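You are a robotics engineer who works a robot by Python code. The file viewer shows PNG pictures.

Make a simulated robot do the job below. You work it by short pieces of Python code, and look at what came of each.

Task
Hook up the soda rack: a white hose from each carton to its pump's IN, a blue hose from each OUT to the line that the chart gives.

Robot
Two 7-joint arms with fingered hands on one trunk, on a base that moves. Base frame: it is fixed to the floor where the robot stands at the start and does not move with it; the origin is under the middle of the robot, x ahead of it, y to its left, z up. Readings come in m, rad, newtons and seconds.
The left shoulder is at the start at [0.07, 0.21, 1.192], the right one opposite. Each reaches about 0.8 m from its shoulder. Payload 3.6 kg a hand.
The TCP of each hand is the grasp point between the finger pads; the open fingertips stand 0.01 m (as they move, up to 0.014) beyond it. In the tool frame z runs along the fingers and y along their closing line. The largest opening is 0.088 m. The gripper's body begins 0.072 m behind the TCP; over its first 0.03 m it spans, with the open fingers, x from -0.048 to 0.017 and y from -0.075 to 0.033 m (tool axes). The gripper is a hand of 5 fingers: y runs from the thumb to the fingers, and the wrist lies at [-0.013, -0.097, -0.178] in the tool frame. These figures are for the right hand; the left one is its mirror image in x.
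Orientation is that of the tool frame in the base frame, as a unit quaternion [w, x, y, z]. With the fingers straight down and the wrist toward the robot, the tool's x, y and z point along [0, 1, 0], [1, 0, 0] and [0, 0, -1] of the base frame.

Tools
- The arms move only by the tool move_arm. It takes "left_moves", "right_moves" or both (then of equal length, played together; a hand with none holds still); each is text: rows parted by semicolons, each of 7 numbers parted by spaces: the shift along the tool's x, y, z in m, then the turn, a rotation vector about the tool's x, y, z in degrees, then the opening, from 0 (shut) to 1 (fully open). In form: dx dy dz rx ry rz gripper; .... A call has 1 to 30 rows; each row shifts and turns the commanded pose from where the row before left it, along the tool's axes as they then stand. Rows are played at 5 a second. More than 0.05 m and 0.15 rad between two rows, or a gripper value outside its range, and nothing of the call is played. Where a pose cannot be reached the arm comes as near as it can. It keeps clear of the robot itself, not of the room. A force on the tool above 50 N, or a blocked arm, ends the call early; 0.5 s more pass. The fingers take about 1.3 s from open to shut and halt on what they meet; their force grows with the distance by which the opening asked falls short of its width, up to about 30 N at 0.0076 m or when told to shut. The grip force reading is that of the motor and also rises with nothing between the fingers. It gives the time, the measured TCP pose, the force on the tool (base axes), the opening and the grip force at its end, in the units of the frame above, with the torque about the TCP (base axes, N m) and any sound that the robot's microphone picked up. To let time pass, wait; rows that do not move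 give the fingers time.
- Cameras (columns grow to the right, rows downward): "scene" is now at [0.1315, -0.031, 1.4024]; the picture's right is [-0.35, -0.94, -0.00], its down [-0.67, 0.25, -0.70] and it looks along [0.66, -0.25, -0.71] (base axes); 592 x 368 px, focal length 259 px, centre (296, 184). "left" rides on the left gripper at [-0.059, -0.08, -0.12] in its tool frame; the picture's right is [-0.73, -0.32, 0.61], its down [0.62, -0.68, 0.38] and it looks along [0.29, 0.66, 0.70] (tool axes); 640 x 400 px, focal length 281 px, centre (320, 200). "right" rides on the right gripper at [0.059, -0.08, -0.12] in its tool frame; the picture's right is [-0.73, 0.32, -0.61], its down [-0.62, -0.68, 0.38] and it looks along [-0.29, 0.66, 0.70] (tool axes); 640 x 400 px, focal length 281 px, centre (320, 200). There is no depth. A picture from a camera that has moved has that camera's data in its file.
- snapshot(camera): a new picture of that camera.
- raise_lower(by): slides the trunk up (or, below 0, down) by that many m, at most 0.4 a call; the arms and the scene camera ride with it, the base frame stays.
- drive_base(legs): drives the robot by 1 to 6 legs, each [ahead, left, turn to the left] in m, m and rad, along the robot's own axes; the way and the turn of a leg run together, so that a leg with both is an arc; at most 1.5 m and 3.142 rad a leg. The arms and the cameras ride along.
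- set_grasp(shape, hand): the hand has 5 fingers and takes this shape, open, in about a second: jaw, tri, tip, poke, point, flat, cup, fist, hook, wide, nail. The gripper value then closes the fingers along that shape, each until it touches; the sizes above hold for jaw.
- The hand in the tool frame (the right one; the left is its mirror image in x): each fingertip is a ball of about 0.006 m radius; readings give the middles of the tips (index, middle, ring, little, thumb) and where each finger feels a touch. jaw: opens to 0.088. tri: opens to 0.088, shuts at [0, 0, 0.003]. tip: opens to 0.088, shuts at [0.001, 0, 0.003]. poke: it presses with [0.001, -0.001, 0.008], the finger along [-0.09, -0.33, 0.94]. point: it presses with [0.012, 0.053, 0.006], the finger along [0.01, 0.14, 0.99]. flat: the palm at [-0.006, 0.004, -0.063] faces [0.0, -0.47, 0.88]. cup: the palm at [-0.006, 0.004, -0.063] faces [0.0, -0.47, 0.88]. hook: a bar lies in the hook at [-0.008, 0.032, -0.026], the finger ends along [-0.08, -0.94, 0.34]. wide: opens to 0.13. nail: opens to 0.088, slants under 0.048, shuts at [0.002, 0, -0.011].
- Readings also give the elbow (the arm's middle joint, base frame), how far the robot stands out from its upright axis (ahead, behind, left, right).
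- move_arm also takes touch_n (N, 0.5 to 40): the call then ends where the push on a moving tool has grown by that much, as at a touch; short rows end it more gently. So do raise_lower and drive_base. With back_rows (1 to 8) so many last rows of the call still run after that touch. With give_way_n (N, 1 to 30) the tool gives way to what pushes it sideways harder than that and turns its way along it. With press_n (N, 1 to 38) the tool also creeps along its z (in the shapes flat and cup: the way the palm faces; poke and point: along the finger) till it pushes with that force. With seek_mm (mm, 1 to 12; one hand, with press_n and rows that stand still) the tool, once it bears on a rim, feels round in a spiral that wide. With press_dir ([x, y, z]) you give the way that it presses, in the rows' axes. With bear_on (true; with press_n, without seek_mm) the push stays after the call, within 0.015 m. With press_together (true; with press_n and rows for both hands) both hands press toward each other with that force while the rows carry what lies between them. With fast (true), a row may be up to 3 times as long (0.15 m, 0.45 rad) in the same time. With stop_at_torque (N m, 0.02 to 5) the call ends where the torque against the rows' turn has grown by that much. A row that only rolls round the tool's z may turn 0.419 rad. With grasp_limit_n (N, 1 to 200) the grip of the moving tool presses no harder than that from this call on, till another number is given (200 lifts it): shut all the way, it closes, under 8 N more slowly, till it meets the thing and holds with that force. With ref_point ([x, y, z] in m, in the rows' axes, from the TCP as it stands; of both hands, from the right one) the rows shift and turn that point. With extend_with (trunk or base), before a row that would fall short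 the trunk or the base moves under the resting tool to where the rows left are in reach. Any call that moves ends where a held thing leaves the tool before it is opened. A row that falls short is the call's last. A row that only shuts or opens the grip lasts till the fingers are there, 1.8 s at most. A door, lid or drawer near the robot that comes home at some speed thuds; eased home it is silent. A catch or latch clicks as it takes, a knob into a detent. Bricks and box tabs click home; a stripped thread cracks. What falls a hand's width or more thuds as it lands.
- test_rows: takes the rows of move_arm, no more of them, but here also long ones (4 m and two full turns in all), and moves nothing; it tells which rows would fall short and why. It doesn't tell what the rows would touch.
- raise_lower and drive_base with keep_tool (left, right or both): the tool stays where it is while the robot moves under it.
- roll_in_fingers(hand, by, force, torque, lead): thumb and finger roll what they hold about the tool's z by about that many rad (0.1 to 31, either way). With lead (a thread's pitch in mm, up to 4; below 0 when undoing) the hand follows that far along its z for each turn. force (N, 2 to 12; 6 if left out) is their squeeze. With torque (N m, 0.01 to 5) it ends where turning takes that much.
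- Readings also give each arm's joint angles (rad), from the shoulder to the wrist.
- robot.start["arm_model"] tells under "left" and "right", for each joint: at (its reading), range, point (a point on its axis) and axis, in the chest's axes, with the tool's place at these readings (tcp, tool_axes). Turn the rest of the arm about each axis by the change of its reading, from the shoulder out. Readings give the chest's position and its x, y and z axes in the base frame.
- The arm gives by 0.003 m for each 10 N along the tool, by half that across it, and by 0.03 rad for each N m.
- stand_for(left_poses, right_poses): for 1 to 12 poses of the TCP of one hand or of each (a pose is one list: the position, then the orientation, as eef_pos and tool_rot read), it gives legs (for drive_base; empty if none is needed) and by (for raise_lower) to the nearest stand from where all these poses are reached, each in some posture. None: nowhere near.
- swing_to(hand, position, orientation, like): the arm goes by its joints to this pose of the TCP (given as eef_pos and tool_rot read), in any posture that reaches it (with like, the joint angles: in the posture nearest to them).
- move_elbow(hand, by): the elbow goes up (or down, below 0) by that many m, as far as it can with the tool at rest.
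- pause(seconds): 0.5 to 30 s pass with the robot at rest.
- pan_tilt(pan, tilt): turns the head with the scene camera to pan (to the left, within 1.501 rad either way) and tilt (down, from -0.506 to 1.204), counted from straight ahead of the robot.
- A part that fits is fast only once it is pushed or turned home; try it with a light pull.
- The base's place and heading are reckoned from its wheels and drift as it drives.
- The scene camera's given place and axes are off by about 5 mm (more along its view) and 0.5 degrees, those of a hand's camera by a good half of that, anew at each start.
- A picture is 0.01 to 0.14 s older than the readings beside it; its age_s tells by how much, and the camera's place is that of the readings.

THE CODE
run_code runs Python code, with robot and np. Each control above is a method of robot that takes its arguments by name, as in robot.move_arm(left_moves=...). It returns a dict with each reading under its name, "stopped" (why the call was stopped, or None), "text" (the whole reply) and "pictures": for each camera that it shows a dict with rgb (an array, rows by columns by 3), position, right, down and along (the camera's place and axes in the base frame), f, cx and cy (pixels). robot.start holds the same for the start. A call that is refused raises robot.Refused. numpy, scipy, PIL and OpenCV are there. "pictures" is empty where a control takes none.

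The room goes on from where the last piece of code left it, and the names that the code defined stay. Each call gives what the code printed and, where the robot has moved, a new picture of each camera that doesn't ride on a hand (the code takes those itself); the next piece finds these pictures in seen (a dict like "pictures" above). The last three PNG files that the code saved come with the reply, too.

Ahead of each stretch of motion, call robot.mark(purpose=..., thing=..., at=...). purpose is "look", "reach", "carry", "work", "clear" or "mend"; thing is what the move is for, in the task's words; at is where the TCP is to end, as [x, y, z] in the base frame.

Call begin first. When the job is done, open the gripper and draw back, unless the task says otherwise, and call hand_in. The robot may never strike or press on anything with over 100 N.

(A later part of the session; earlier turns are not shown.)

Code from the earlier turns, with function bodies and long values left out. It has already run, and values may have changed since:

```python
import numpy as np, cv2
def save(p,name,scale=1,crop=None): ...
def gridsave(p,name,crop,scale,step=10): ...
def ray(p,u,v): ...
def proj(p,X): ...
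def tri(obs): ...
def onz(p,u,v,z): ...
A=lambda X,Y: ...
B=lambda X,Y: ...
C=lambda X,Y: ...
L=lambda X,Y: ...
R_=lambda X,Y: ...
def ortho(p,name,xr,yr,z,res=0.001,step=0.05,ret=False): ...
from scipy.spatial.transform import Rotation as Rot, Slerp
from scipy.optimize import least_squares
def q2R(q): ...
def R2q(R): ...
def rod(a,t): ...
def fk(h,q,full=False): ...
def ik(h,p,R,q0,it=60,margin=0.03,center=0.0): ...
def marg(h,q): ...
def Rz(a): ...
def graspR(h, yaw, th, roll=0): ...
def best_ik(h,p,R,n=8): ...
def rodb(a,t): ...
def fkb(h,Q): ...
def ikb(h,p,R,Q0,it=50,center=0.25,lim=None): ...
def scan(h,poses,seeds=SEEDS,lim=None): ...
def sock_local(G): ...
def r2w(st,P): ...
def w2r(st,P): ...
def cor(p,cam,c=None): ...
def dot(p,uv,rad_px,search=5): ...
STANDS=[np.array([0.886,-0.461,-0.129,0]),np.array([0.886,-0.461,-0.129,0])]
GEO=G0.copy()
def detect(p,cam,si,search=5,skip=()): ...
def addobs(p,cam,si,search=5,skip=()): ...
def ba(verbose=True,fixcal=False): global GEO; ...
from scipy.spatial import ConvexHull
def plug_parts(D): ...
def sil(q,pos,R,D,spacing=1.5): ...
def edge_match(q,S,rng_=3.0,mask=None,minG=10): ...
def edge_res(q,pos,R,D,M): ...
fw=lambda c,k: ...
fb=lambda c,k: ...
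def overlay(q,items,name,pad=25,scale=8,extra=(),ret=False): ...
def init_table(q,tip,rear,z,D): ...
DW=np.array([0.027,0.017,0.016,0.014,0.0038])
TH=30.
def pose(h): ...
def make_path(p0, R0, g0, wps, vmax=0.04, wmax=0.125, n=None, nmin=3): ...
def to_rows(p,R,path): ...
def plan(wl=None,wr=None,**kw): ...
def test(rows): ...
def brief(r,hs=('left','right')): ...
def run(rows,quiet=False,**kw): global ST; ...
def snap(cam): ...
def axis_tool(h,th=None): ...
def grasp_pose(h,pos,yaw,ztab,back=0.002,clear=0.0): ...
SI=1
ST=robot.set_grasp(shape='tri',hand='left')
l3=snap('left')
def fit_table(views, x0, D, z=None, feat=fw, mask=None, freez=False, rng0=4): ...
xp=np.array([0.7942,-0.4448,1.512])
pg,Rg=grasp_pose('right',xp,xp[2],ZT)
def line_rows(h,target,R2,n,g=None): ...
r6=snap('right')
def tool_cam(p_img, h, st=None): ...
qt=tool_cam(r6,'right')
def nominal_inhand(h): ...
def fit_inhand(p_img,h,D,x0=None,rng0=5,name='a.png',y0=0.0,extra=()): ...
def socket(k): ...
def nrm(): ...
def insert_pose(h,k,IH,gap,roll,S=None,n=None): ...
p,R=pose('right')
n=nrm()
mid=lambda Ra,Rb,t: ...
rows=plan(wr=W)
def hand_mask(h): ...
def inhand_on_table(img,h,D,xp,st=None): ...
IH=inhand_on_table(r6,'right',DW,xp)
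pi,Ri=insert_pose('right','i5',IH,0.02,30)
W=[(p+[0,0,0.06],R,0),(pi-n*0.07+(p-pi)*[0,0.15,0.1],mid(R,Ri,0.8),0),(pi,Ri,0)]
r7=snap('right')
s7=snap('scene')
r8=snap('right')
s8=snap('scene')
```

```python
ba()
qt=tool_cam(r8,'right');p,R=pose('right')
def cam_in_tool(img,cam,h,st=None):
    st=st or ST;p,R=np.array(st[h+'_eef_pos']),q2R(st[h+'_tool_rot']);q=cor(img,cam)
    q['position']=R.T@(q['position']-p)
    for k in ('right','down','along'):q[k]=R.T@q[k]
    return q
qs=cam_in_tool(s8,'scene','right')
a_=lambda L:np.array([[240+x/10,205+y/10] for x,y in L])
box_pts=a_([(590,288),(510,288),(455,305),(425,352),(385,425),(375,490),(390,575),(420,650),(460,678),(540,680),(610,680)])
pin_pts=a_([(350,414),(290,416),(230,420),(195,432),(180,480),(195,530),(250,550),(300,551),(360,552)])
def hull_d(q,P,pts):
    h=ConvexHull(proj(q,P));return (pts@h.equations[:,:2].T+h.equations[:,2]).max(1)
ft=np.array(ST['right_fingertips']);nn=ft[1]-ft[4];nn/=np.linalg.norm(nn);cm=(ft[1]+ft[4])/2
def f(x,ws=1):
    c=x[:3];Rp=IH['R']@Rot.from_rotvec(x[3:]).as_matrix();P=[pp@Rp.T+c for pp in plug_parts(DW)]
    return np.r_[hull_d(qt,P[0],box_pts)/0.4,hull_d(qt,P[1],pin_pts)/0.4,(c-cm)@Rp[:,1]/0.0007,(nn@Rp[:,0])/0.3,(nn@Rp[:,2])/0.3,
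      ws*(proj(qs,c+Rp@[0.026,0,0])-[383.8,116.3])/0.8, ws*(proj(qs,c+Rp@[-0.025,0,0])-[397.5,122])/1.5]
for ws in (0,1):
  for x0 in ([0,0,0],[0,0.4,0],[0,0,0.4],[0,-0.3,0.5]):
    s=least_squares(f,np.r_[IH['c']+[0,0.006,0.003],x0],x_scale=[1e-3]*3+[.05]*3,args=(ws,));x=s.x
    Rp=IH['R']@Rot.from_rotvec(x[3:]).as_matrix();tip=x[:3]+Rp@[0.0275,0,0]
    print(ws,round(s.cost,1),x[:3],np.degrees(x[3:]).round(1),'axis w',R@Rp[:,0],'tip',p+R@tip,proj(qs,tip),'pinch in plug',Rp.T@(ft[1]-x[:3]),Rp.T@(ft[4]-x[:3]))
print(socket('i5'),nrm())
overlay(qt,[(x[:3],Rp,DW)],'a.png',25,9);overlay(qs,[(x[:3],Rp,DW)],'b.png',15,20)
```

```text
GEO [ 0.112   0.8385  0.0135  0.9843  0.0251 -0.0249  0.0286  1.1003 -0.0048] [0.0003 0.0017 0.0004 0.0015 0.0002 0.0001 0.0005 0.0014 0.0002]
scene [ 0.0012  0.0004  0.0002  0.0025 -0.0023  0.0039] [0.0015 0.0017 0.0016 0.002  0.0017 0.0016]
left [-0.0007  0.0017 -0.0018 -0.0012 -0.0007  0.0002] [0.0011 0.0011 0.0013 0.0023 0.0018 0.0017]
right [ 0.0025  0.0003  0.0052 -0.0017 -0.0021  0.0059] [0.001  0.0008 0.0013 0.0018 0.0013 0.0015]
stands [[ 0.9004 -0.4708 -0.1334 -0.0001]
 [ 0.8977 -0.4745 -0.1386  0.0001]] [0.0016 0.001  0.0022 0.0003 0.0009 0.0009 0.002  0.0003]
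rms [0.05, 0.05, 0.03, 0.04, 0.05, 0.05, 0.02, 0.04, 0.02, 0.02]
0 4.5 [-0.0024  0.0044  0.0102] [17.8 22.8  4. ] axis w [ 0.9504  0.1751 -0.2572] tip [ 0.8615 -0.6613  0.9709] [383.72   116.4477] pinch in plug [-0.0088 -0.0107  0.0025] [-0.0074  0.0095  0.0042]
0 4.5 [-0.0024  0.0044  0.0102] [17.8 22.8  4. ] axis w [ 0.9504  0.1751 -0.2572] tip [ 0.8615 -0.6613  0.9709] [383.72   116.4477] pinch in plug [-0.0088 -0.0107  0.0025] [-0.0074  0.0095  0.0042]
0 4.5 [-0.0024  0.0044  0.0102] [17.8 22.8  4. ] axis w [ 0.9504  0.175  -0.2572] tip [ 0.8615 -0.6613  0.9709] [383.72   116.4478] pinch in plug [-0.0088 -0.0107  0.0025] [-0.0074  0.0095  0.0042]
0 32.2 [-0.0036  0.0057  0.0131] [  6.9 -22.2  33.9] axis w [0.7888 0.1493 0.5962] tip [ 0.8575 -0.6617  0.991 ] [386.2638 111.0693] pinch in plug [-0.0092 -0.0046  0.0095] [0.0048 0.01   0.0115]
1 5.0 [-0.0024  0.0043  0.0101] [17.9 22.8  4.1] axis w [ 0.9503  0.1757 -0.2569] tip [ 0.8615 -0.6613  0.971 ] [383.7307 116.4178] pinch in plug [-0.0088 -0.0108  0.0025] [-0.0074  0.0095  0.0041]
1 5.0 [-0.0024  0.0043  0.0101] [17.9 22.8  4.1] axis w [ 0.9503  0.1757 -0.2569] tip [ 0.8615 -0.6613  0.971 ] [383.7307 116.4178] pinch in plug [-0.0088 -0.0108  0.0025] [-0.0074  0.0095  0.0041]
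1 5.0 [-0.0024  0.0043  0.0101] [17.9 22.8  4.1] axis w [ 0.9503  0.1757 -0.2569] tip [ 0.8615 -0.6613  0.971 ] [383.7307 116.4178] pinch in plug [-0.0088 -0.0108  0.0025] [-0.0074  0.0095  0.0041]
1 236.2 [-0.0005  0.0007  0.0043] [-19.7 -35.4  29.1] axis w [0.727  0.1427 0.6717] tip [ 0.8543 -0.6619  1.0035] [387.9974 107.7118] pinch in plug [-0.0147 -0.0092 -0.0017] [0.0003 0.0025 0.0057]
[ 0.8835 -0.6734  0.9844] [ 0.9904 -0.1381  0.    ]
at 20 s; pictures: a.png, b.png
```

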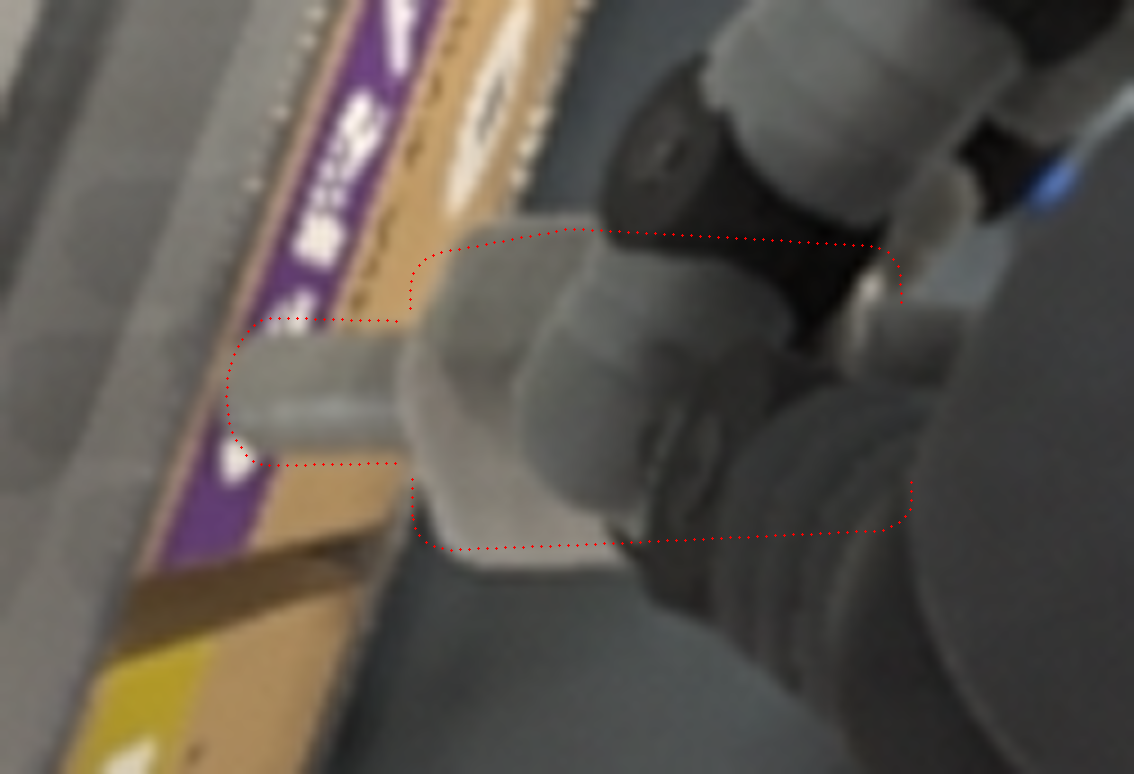

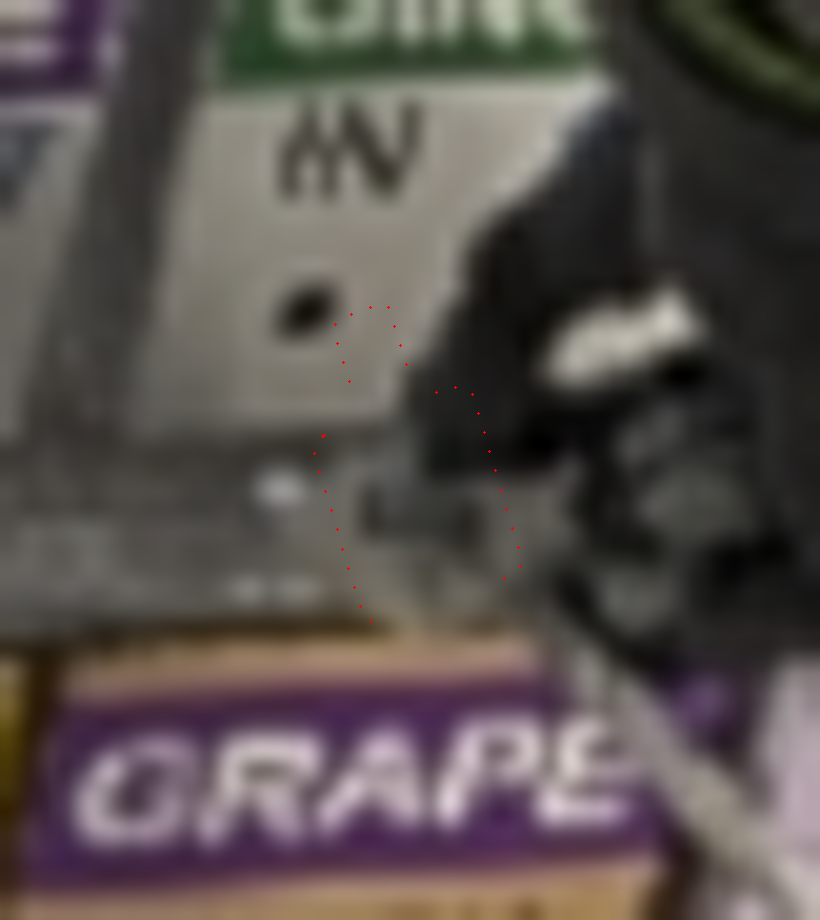

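```python
s=least_squares(f,np.r_[IH['c']+[0,0.006,0.003],0,0.4,0],x_scale=[1e-3]*3+[.05]*3,args=(1,));x=s.x
def mkIH(h,c,Rp,D):
    c0,R0=nominal_inhand(h)
    return dict(c=c,R=Rp,tip=c+Rp@[D[0]/2+D[3],0,0],a=Rp[:,0],x=np.r_[R0.T@(c-c0),Rot.from_matrix(R0.T@Rp).as_rotvec()])
IHa=IH;IH=mkIH('right',x[:3],IH['R']@Rot.from_rotvec(x[3:]).as_matrix(),DW)
def to_chest(p,R):
    C=np.array(ST['chest axes']).T;C=Rot.from_matrix(C).as_matrix();return C.T@(p-np.array(ST['chest position'])),C.T@R
for roll in (30,40,50):
    pi,Ri=insert_pose('right','i5',IH,0.008,roll)
    Q,M=scan('right',[to_chest(pi,Ri),to_chest(pi+n*0.025,Ri)],seeds=np.array([ST['right_joint angles']]));print(roll,pi,M,Q[0])
pi,Ri=insert_pose('right','i5',IH,0.008,35)
rows=plan(wr=[(pi,Ri,0)],vmax=0.01,wmax=0.1);test(rows)
r=run(rows);print(r['right_fingertips'])
r9=snap('right');s9=snap('scene')
qt=tool_cam(r9,'right');qs=cam_in_tool(s9,'scene','right');p,R=pose('right')
overlay(qt,[(IH['c'],IH['R'],DW)],'a.png',25,9,extra=[R.T@(socket('i5')-p),IH['tip']+IH['a']*0.008]);overlay(qs,[(IH['c'],IH['R'],DW)],'b.png',15,20,extra=[R.T@(socket('i5')-p)])
```

```text
30 [ 0.8428 -0.6674  0.9942] [0.1733 0.2307] [ 1.3781  0.6551 -1.3761  1.0929  0.8183 -1.2404  2.7849]
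40 [ 0.8426 -0.6691  0.9941] [0.2511 0.2992] [ 1.3834  0.6922 -1.3594  1.0645  0.9923 -1.1599  2.7509]
50 [ 0.8424 -0.6707  0.9937] [0.3096 0.3533] [ 1.3853  0.7218 -1.3516  1.0184  1.1854 -1.0829  2.6923]
6 rows: every row is in reach
right fingertips at the last pose, as now bent (base frame): [[0.845, -0.667, 1.0], [0.838, -0.674, 0.977], [0.789, -0.658, 1.016], [0.781, -0.651, 1.013], [0.841, -0.663, 0.994]]
t 22.2 stopped: None
  right [0.8436, -0.6678, 0.9947] F [-0.3, 0.2, 0.7] T [0.01, -0.01, -0.03] w 0.0035 gf 27.9 q [1.3, 0.658, -1.192, 1.101, 0.791, -1.276, 2.733]
  > right_touch: [-, [-0.0075, 0.0156, 0.0053], -, -, [-0.0022, -0.003, 0.0004]]
  > right joints allow a turn about the tool's z of: [0.873, -2.094]
[[0.0035, -0.0055, -0.0023], [-0.0084, 0.0161, 0.005], [-0.0207, -0.0048, -0.0551], [-0.0314, -0.0046, -0.0583], [-0.0026, -0.0036, 0.0009]]
at 22 s; pictures: scene, a.png, b.png
```

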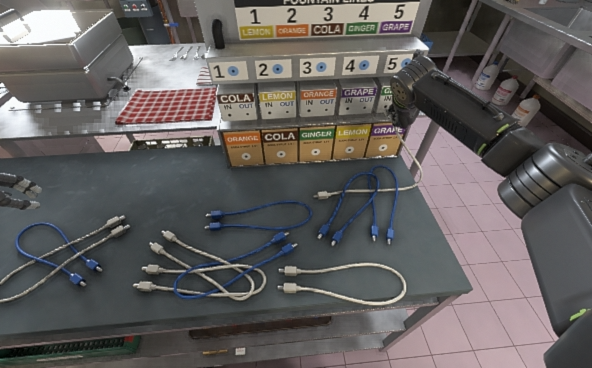

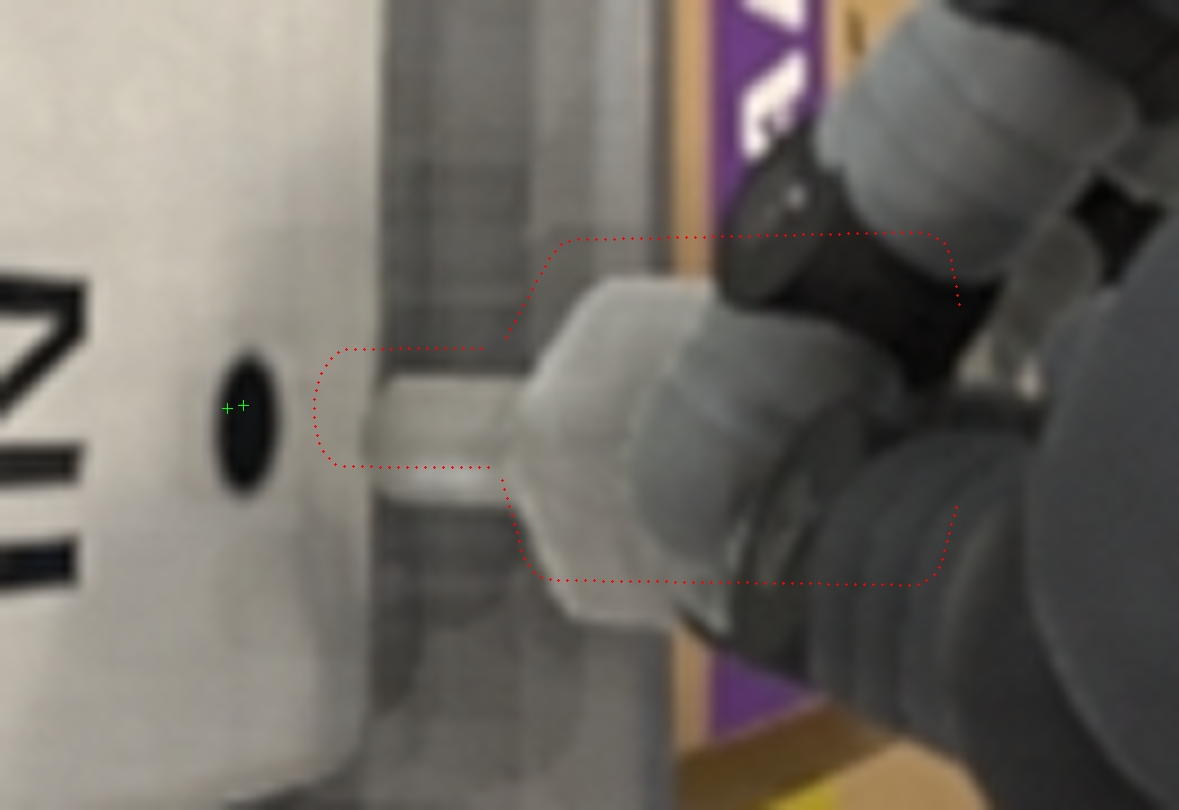

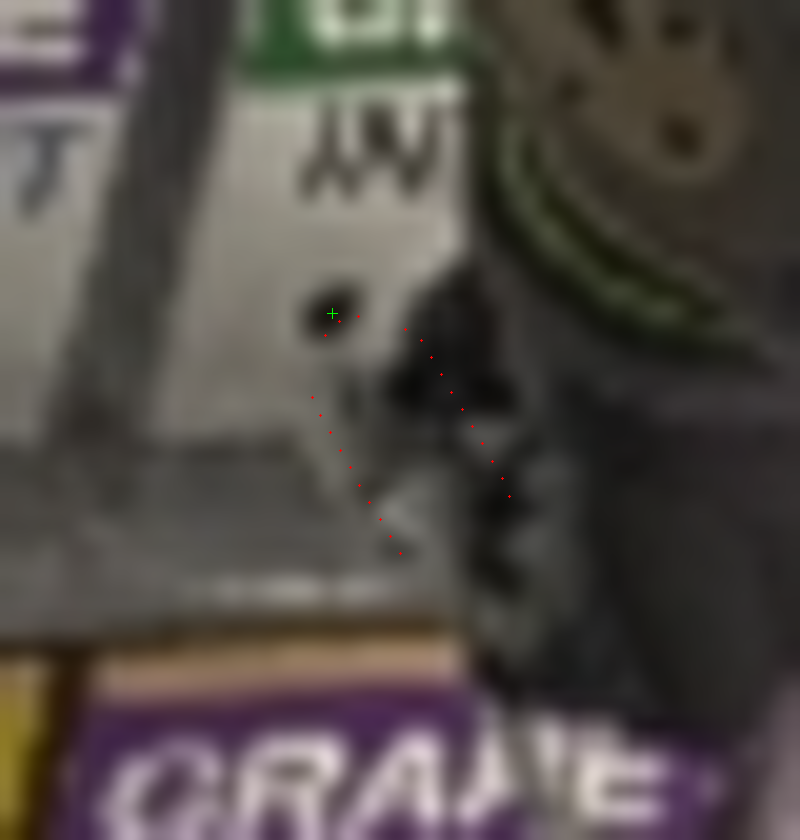

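```python
gridsave(r9,'a.png',(240,205,360,295),10,5)
S_=np.array([s[4] for s in sil(qt,IH['c'],IH['R'],DW,1.0)]);U=np.r_[S_,proj(qt,R.T@(socket('i5')-p))[None],proj(qt,IH['tip']+IH['a']*0.008)[None]]
x0,y0=np.clip(U.min(0)-25,0,None).astype(int);print(x0,y0)
a_=lambda L:np.array([[x0+x/9,y0+y/9] for x,y in L])
box_pts=a_([(705,284),(660,278),(615,279),(585,300),(555,345),(522,395),(508,460),(530,530),(555,590),(585,620),(660,623)])
pin_pts=a_([(500,376),(450,375),(400,377),(375,400),(366,440),(378,485),(410,502),(460,504),(500,505)])
ft=np.array(ST['right_fingertips']);nn=ft[1]-ft[4];nn/=np.linalg.norm(nn);cm=(ft[1]+ft[4])/2
for x00 in ([0,0,0],[0,0.4,0],[0.3,0.3,0]):
    s=least_squares(f,np.r_[IH['c'],x00],x_scale=[1e-3]*3+[.05]*3,args=(0,));x=s.x
    Rp=IH['R']@Rot.from_rotvec(x[3:]).as_matrix();tip=x[:3]+Rp@[0.0275,0,0]
    print(round(s.cost,1),x[:3],np.degrees(x[3:]).round(1),'axis w',R@Rp[:,0],'tip',p+R@tip,proj(qs,tip),'pinch in plug',Rp.T@(ft[1]-x[:3]),Rp.T@(ft[4]-x[:3]),Rp.T@(ft[0]-x[:3]))
overlay(qt,[(x[:3],Rp,DW)],'b.png',25,9);overlay(qs,[(x[:3],Rp,DW)],'c.png',15,20)
```

```text
220 206
11.0 [-0.0059  0.0036  0.0117] [-2.1  3.  -6.8] axis w [ 0.9764 -0.178  -0.1226] tip [ 0.8758 -0.6701  0.9791] [385.3345 109.8956] pinch in plug [-0.008  -0.0112  0.0042] [-0.0066  0.0095  0.0067] [-0.0058  0.0129  0.0129]
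11.0 [-0.0059  0.0036  0.0117] [-2.1  3.  -6.8] axis w [ 0.9764 -0.178  -0.1226] tip [ 0.8758 -0.6701  0.9791] [385.3346 109.8956] pinch in plug [-0.008  -0.0112  0.0042] [-0.0066  0.0095  0.0067] [-0.0058  0.0129  0.0129]
11.0 [-0.0059  0.0036  0.0117] [-2.1  3.  -6.8] axis w [ 0.9764 -0.178  -0.1226] tip [ 0.8758 -0.6701  0.9791] [385.3345 109.8956] pinch in plug [-0.008  -0.0112  0.0042] [-0.0066  0.0095  0.0067] [-0.0058  0.0129  0.0129]
at 22 s; pictures: a.png, b.png, c.png
```

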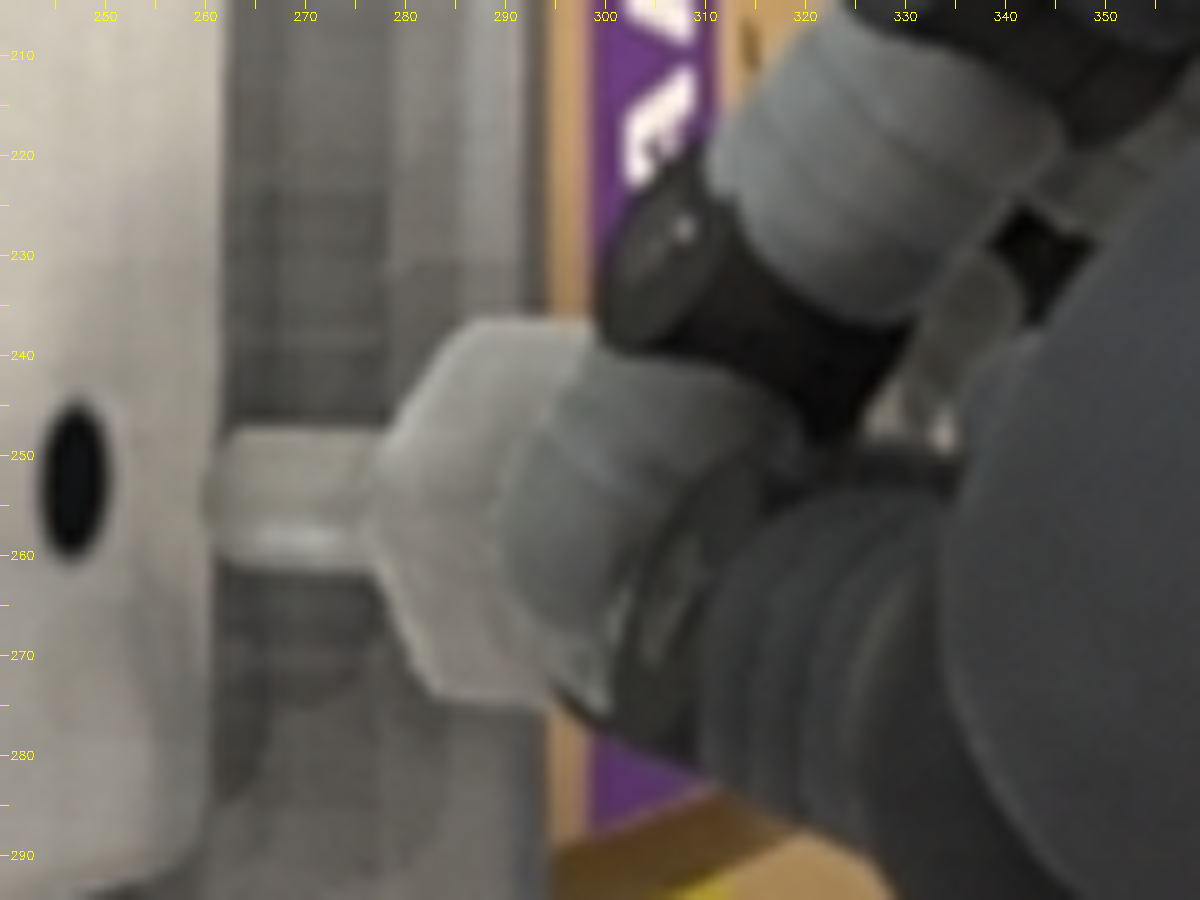

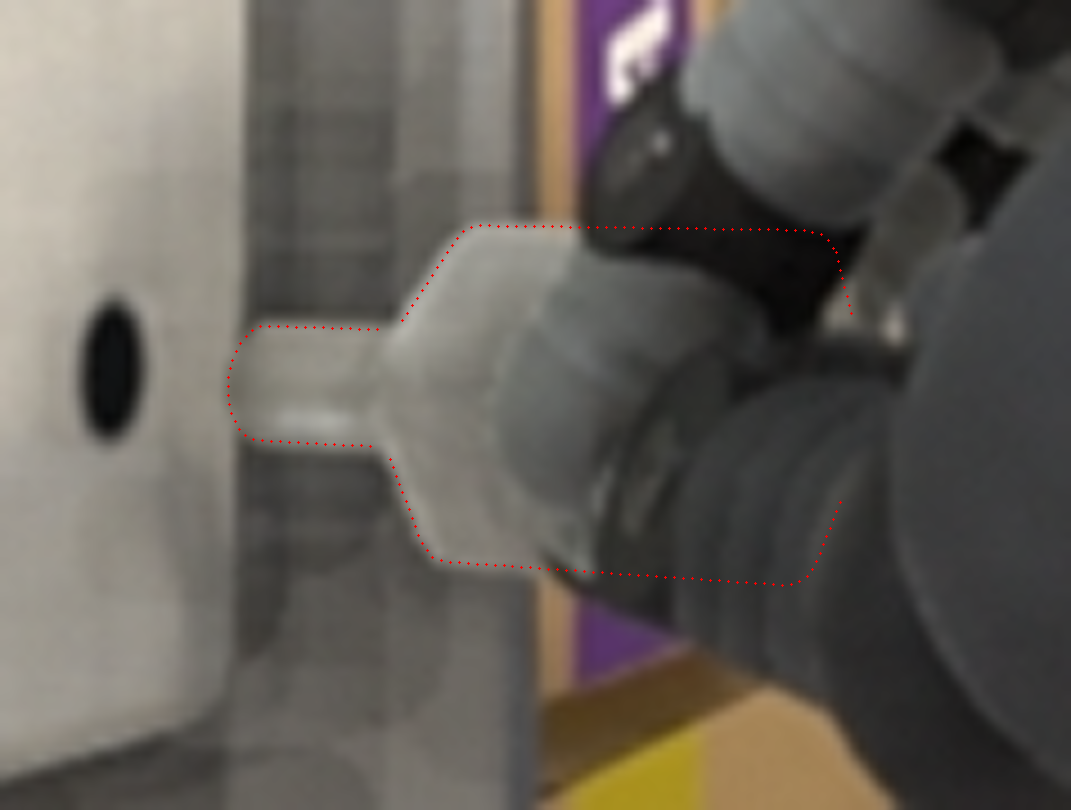

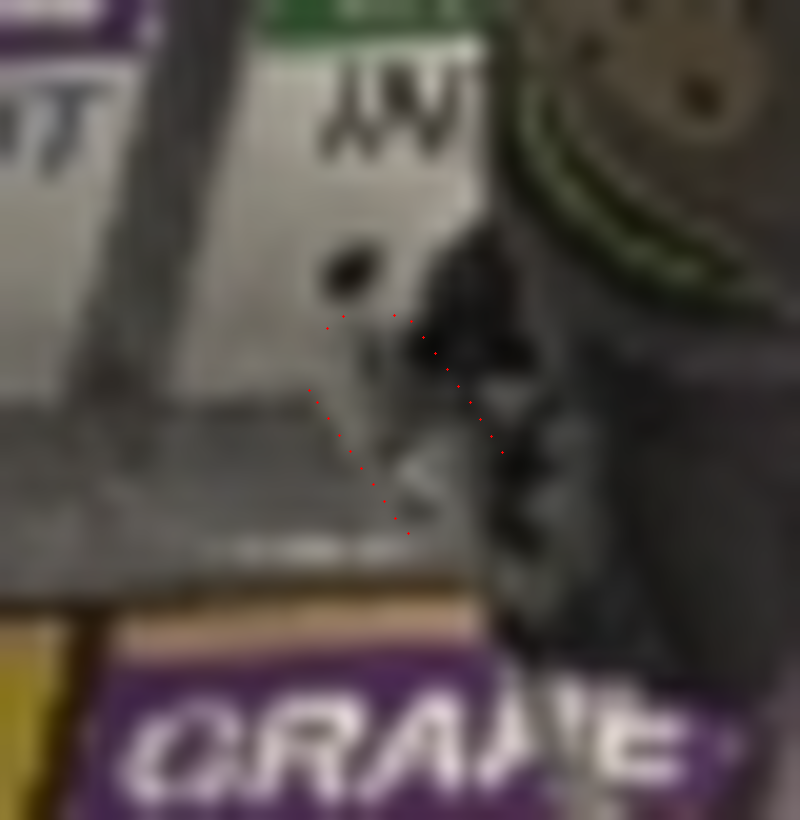

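```python
IH=mkIH('right',x[:3],Rp,DW)
print(addobs(r9,'right',1,8));ba(False)
def align_pose(h,IH,S,gap,n=None):
    n=nrm() if n is None else n;p,R=pose(h)
    a=R@IH['a'];v=np.cross(a,n);R2=Rot.from_rotvec(v/max(np.linalg.norm(v),1e-9)*np.arctan2(np.linalg.norm(v),a@n)).as_matrix()@R
    return S-n*gap-R2@IH['tip'],R2
def socket_seen(img,h,k,search=8):
    # socket position from this very picture: its ray cut with the model's distance
    q=cor(img,h);S=socket(k);z=(S-q['position'])@q['along'];c=dot(img,proj(q,S),0.0042*q['f']/z,search)
    if c is None: print('socket not seen');return S
    o,d=ray(q,*c);S2=o+d*((S-o)@d);print('socket shift mm',np.round((S2-S)*1e3,1));return S2
S=socket_seen(r9,'right','i5')
pi,Ri=align_pose('right',IH,S,0.003)
r=run(line_rows('right',pi,Ri,3));print(r['right_fingertips'])
r10=snap('right');s10=snap('scene')
qt=tool_cam(r10,'right');qs=cam_in_tool(s10,'scene','right');p,R=pose('right')
overlay(qt,[(IH['c'],IH['R'],DW)],'a.png',25,9,extra=[R.T@(socket('i5')-p),IH['tip']+IH['a']*0.003]);gridsave(s10,'b.png',(372,95,428,140),20,5)
```

```text
{'o4': array([243.6711, 367.2639]), 'i5': array([247.4936, 253.3669]), 'o5': array([250.1914, 171.8625])}
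socket shift mm [ 0.1  0.6 -0. ]
t 23.6 stopped: None
  right [0.8465, -0.6702, 0.9951] F [0.2, 0.9, 1.1] T [-0.02, 0.0, 0.0] w 0.003 gf 29.9 q [1.258, 0.723, -1.213, 1.189, 0.737, -1.136, 2.801]
  > right_touch: [-, [-0.0081, 0.0142, 0.0056], -, -, [-0.0012, -0.0029, 0.0009]]
  > right joints allow a turn about the tool's z of: [1.222, -1.92]
[[0.0048, -0.0051, -0.0018], [-0.008, 0.0141, 0.0051], [-0.0207, -0.0048, -0.0551], [-0.0314, -0.0046, -0.0583], [-0.0026, -0.0036, 0.0009]]
at 24 s; pictures: scene, a.png, b.png
```

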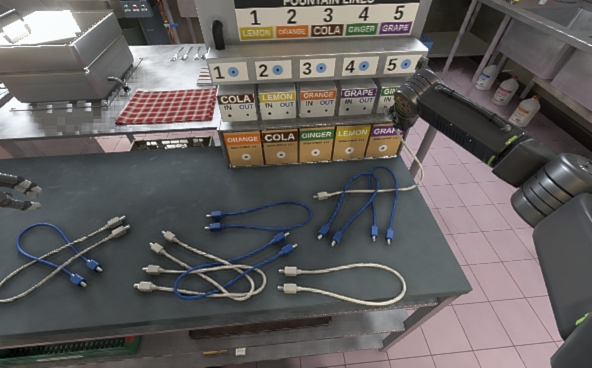

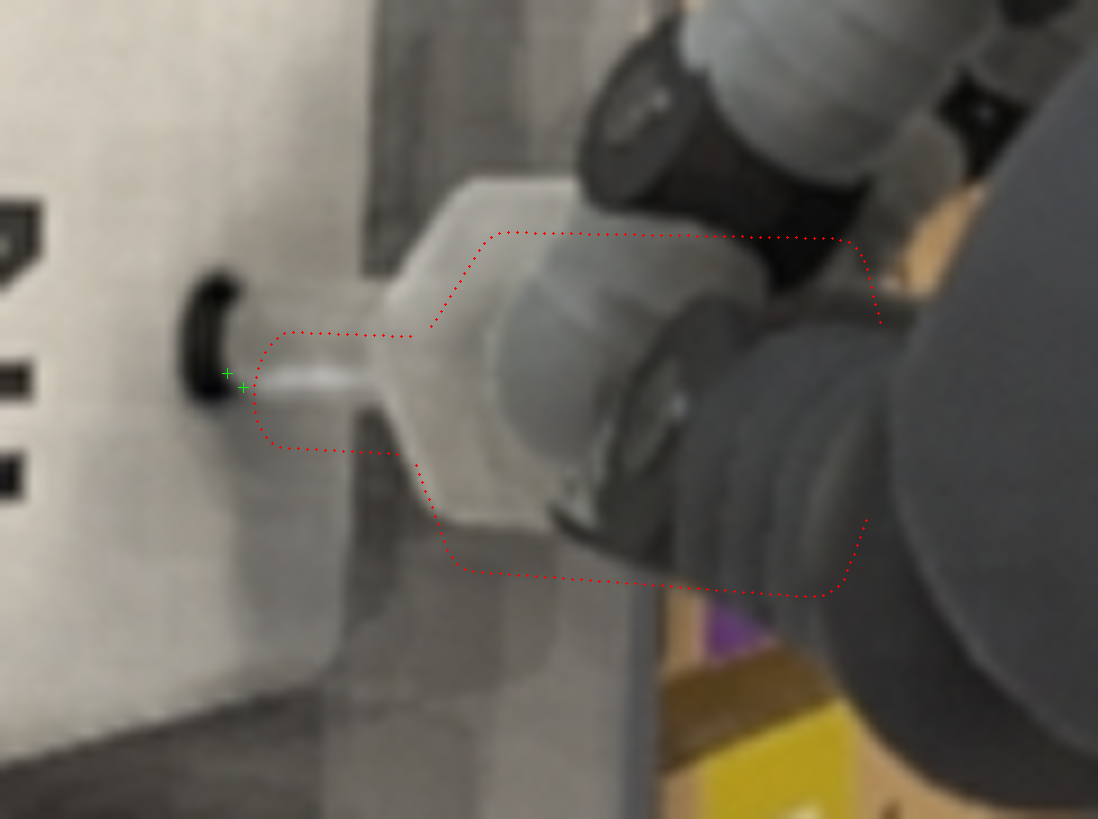

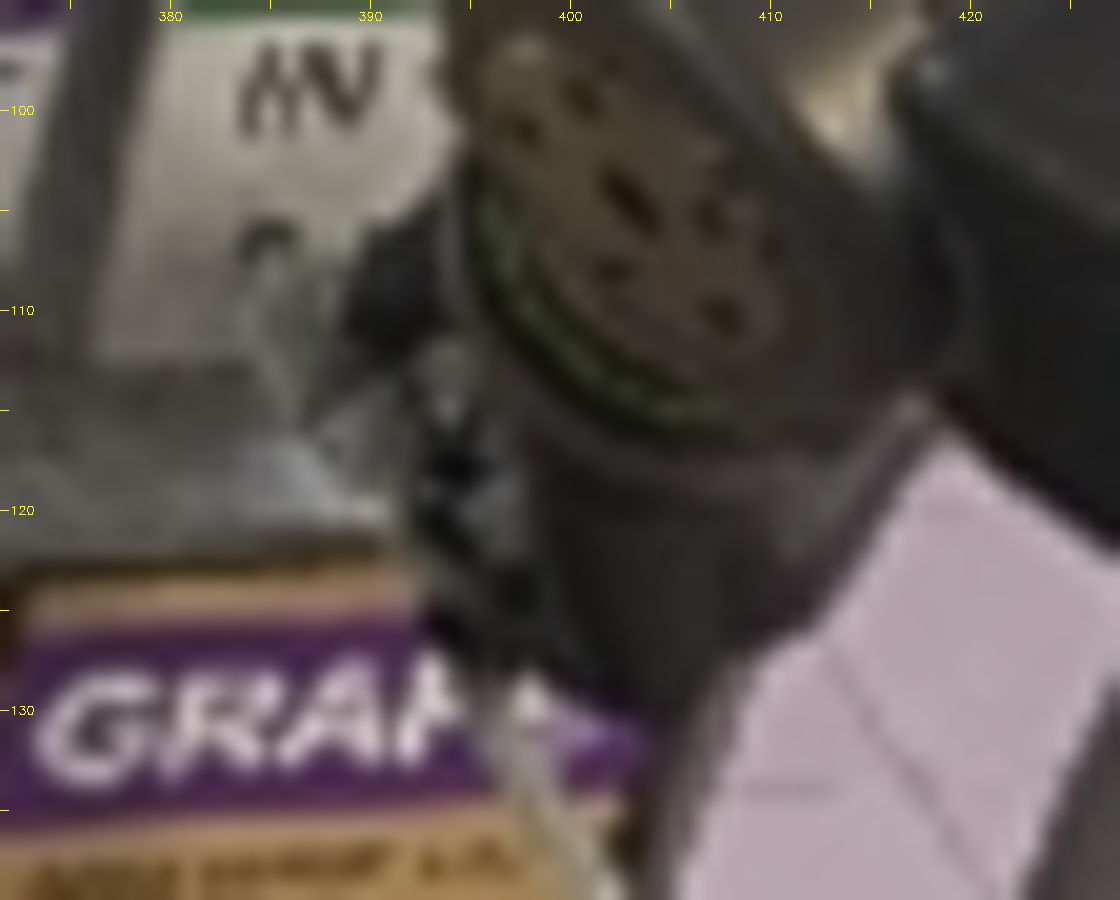

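```python
robot.mark(purpose='work',thing='white hose plug into the GINGER pump IN',at=(p+n*0.017).tolist())
p0,R0=pose('right');n=nrm()
r=run(line_rows('right',p0+n*0.019,R0,10),touch_n=4)
p,R=pose('right');print('went',(p-p0)@n,p-p0,r['right_fingertips'])
r11=snap('right');gridsave(r11,'a.png',(220,205,360,295),9,5);gridsave(r10,'b.png',(220,205,360,295),9,5)
```

```text
t 25.4 stopped: stopped in row 7 (right hand): the force on the tool changed by as much as was asked; the commanded pose now lies on the row's line, as far along as the tool got
  right [0.8545, -0.6701, 0.9947] F [1.0, -0.6, 0.2] T [-0.06, -0.06, -0.02] w 0.003 gf 29.7 q [1.265, 0.691, -1.206, 1.131, 0.737, -1.122, 2.777]
  > right_touch: [-, [-0.0071, 0.0147, 0.006], -, -, [-0.0011, -0.0029, 0.0012]]
  > right joints allow a turn about the tool's z of: [1.047, -1.92]
  > stopped in row 7 (right hand): the force on the tool changed by as much as was asked; the commanded pose now lies on the row's line, as far along as the tool got
went 0.007910458869110055 [ 0.008   0.0001 -0.0004] [[0.0048, -0.0051, -0.0018], [-0.008, 0.0141, 0.0051], [-0.0207, -0.0048, -0.0551], [-0.0314, -0.0046, -0.0583], [-0.0026, -0.0036, 0.0009]]
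at 25 s; pictures: scene, a.png, b.png
```

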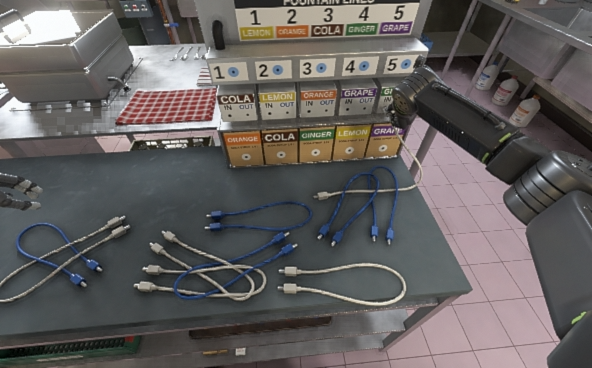

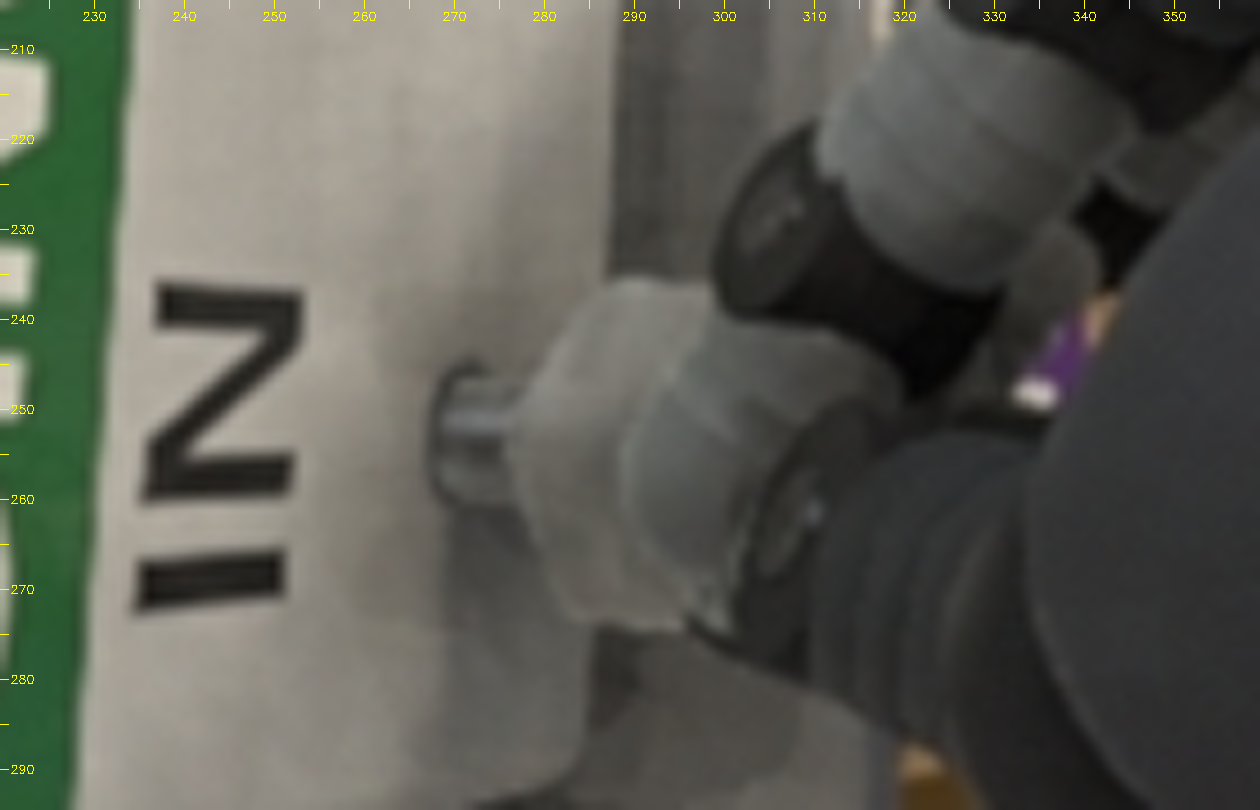

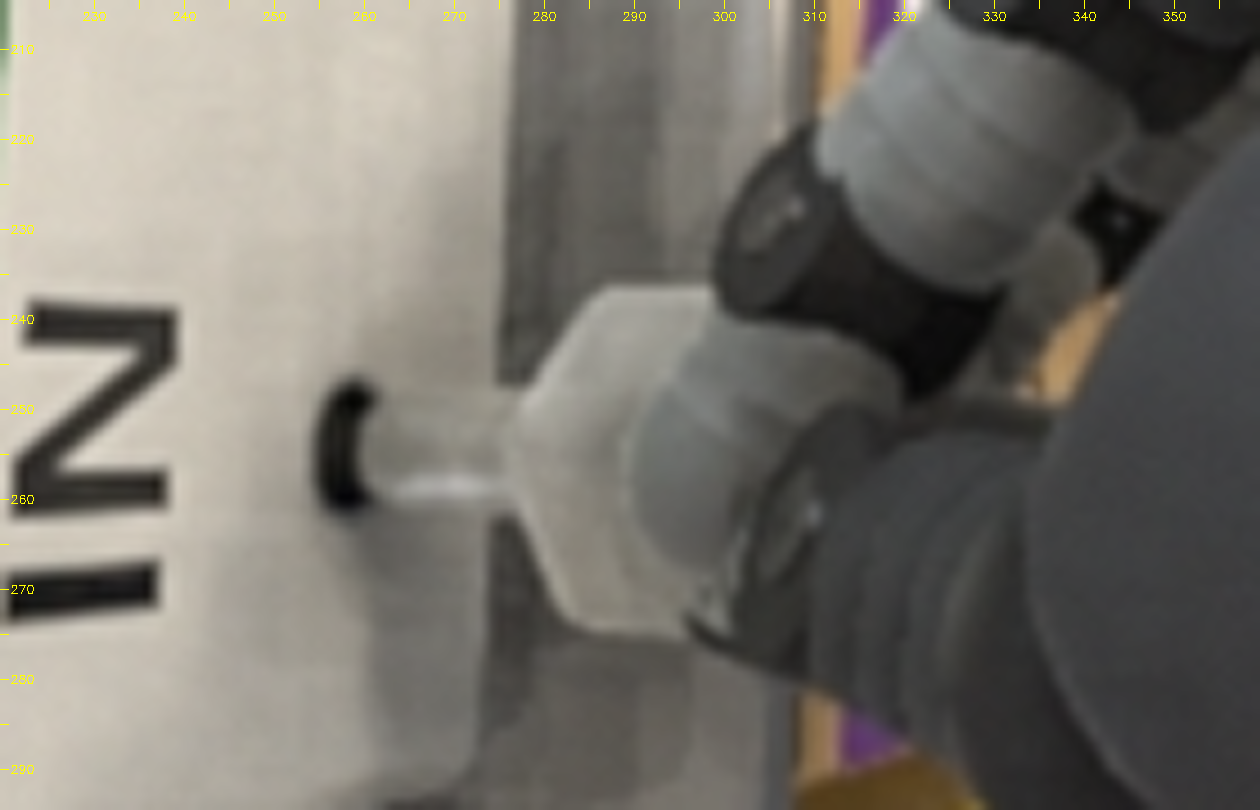

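```python
p1,R1=pose('right')
r=run(line_rows('right',p1+n*0.015,R1,8),touch_n=16)
p,R=pose('right');print('went',(p-p0)@n,p-p0,r['right_fingertips'])
r12=snap('right');gridsave(r12,'a.png',(220,205,360,295),9,5)
```

```text
t 27.5 stopped: None
  right [0.8646, -0.6736, 0.9947] F [-12.6, 0.9, -0.3] T [0.0, 0.09, 0.01] w 0.0037 gf 29.8 q [1.281, 0.639, -1.201, 1.028, 0.745, -1.098, 2.726]
  > right_touch: [-, [-0.0074, 0.0135, 0.0051], -, -, [-0.0011, -0.0032, 0.0007]]
  > right joints allow a turn about the tool's z of: [0.873, -1.745]
  > heard: snap
went 0.018395438910227543 [ 0.0181 -0.0034 -0.0004] [[0.0048, -0.0051, -0.0018], [-0.008, 0.0141, 0.0051], [-0.0207, -0.0048, -0.0551], [-0.0314, -0.0046, -0.0583], [-0.0026, -0.0036, 0.0009]]
at 28 s; pictures: scene, a.png
```

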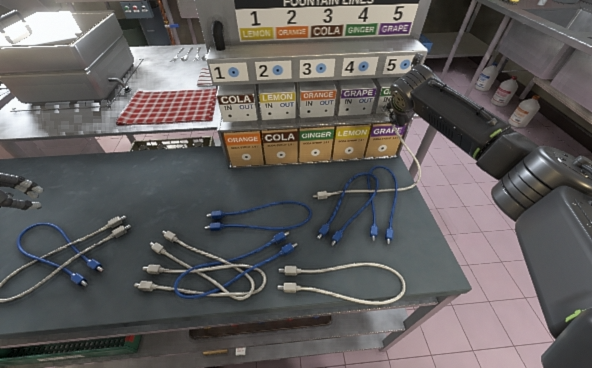

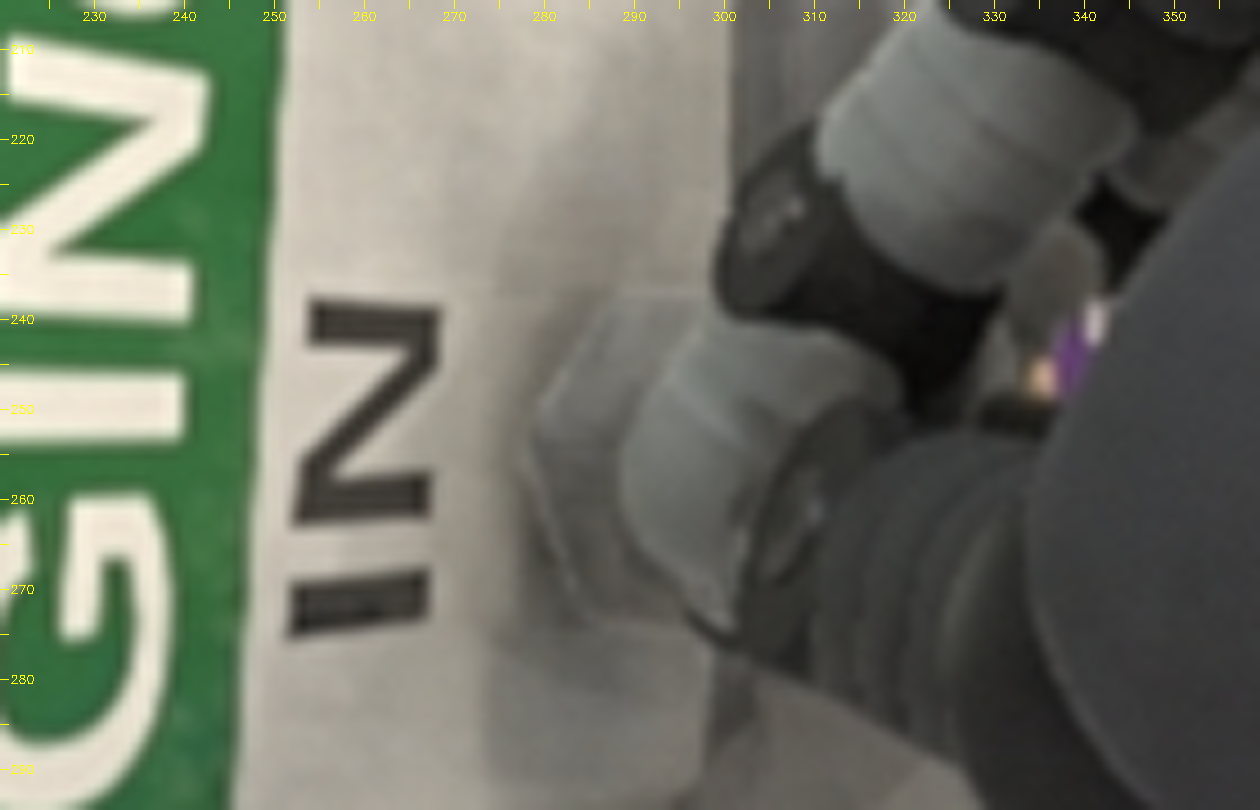

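```python
p,R=pose('right')
rows=line_rows('right',p-n*0.006,R,2);rows['right']+=['0 0 0 0 0 0 0']*2
r=run(rows);p2,R2=pose('right');print((p2-p)@n)
```

```text
t 28.4 stopped: None
  right [0.864, -0.6738, 0.9931] F [-2.6, -2.1, 0.7] T [-0.03, 0.03, 0.01] w 0.0034 gf 30.1 q [1.276, 0.653, -1.197, 1.059, 0.738, -1.105, 2.742]
  > left_mean force: [-0.43, 0.1, 0.09]
  > right_mean force: [-3.16, -1.76, 1.32]
  > right_touch: [-, [-0.0082, 0.0141, 0.0063], -, -, [-0.001, -0.0033, -0.0003]]
  > right joints allow a turn about the tool's z of: [0.873, -1.745]
-0.0005668466486526653
at 28 s; pictures: scene
```

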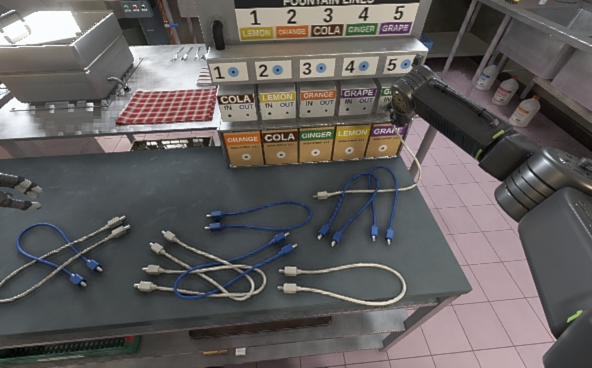

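```python
p,R=pose('right')
rows=line_rows('right',p-n*0.004,R,1);rows['right']+=['0 0 0 0 0 0 0']*2
r=run(rows);p2,R2=pose('right');print('moved',(p2-p)@n)
if (p2-p)@n>-0.002:
    robot.mark(purpose='clear',thing='white hose plug in the GINGER pump IN',at=(p2-n*0.06+[0,0,0.03]).tolist())
    r=run({'right':['0 0 0 0 0 0 0.36']},quiet=True);print(r['right_fingertips'],r['right_gripper_width'])
    p,R=pose('right')
    up=np.array([0,0,1.])
    r=run(plan(wr=[(p-R[:,2]*0.02+up*0.008,R,0.36),(p-n*0.07+up*0.035+[0,0.02,0],mid(R,Rg,0.15),0.5)],vmax=0.03))
    r13=snap('right');s13=snap('scene');save(r13,'a.png',2);gridsave(s13,'b.png',(260,60,480,300),5)
```

```text
t 29.1 stopped: None
  right [0.8633, -0.6716, 0.9943] F [6.7, -3.1, 1.0] T [0.0, -0.05, 0.01] w 0.0033 gf 29.7 q [1.269, 0.667, -1.196, 1.089, 0.731, -1.108, 2.756]
  > left_mean force: [0.13, 0.26, -0.3]
  > right_mean force: [4.31, -3.12, 1.44]
  > right_touch: [-, [-0.007, 0.0135, 0.0064], -, -, [-0.0015, -0.0029, 0.0005]]
  > right joints allow a turn about the tool's z of: [1.047, -1.745]
moved -0.000995512770914909
[[0.0078, 0.0222, 0.0022], [-0.0063, 0.0219, 0.0024], [-0.0218, -0.0053, -0.0469], [-0.0308, -0.0076, -0.0525], [0.0, -0.0219, 0.0022]] 0.033
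t 33.4 stopped: None
  right [0.7893, -0.6417, 1.0289] F [-0.8, 0.2, 0.5] T [-0.02, -0.02, 0.0] w 0.0429 gf 0.1 q [1.216, 0.948, -1.175, 1.606, 0.744, -1.169, 2.658]
  > right joints allow a turn about the tool's z of: [1.92, -1.571]
at 33 s; pictures: scene, a.png, b.png
```

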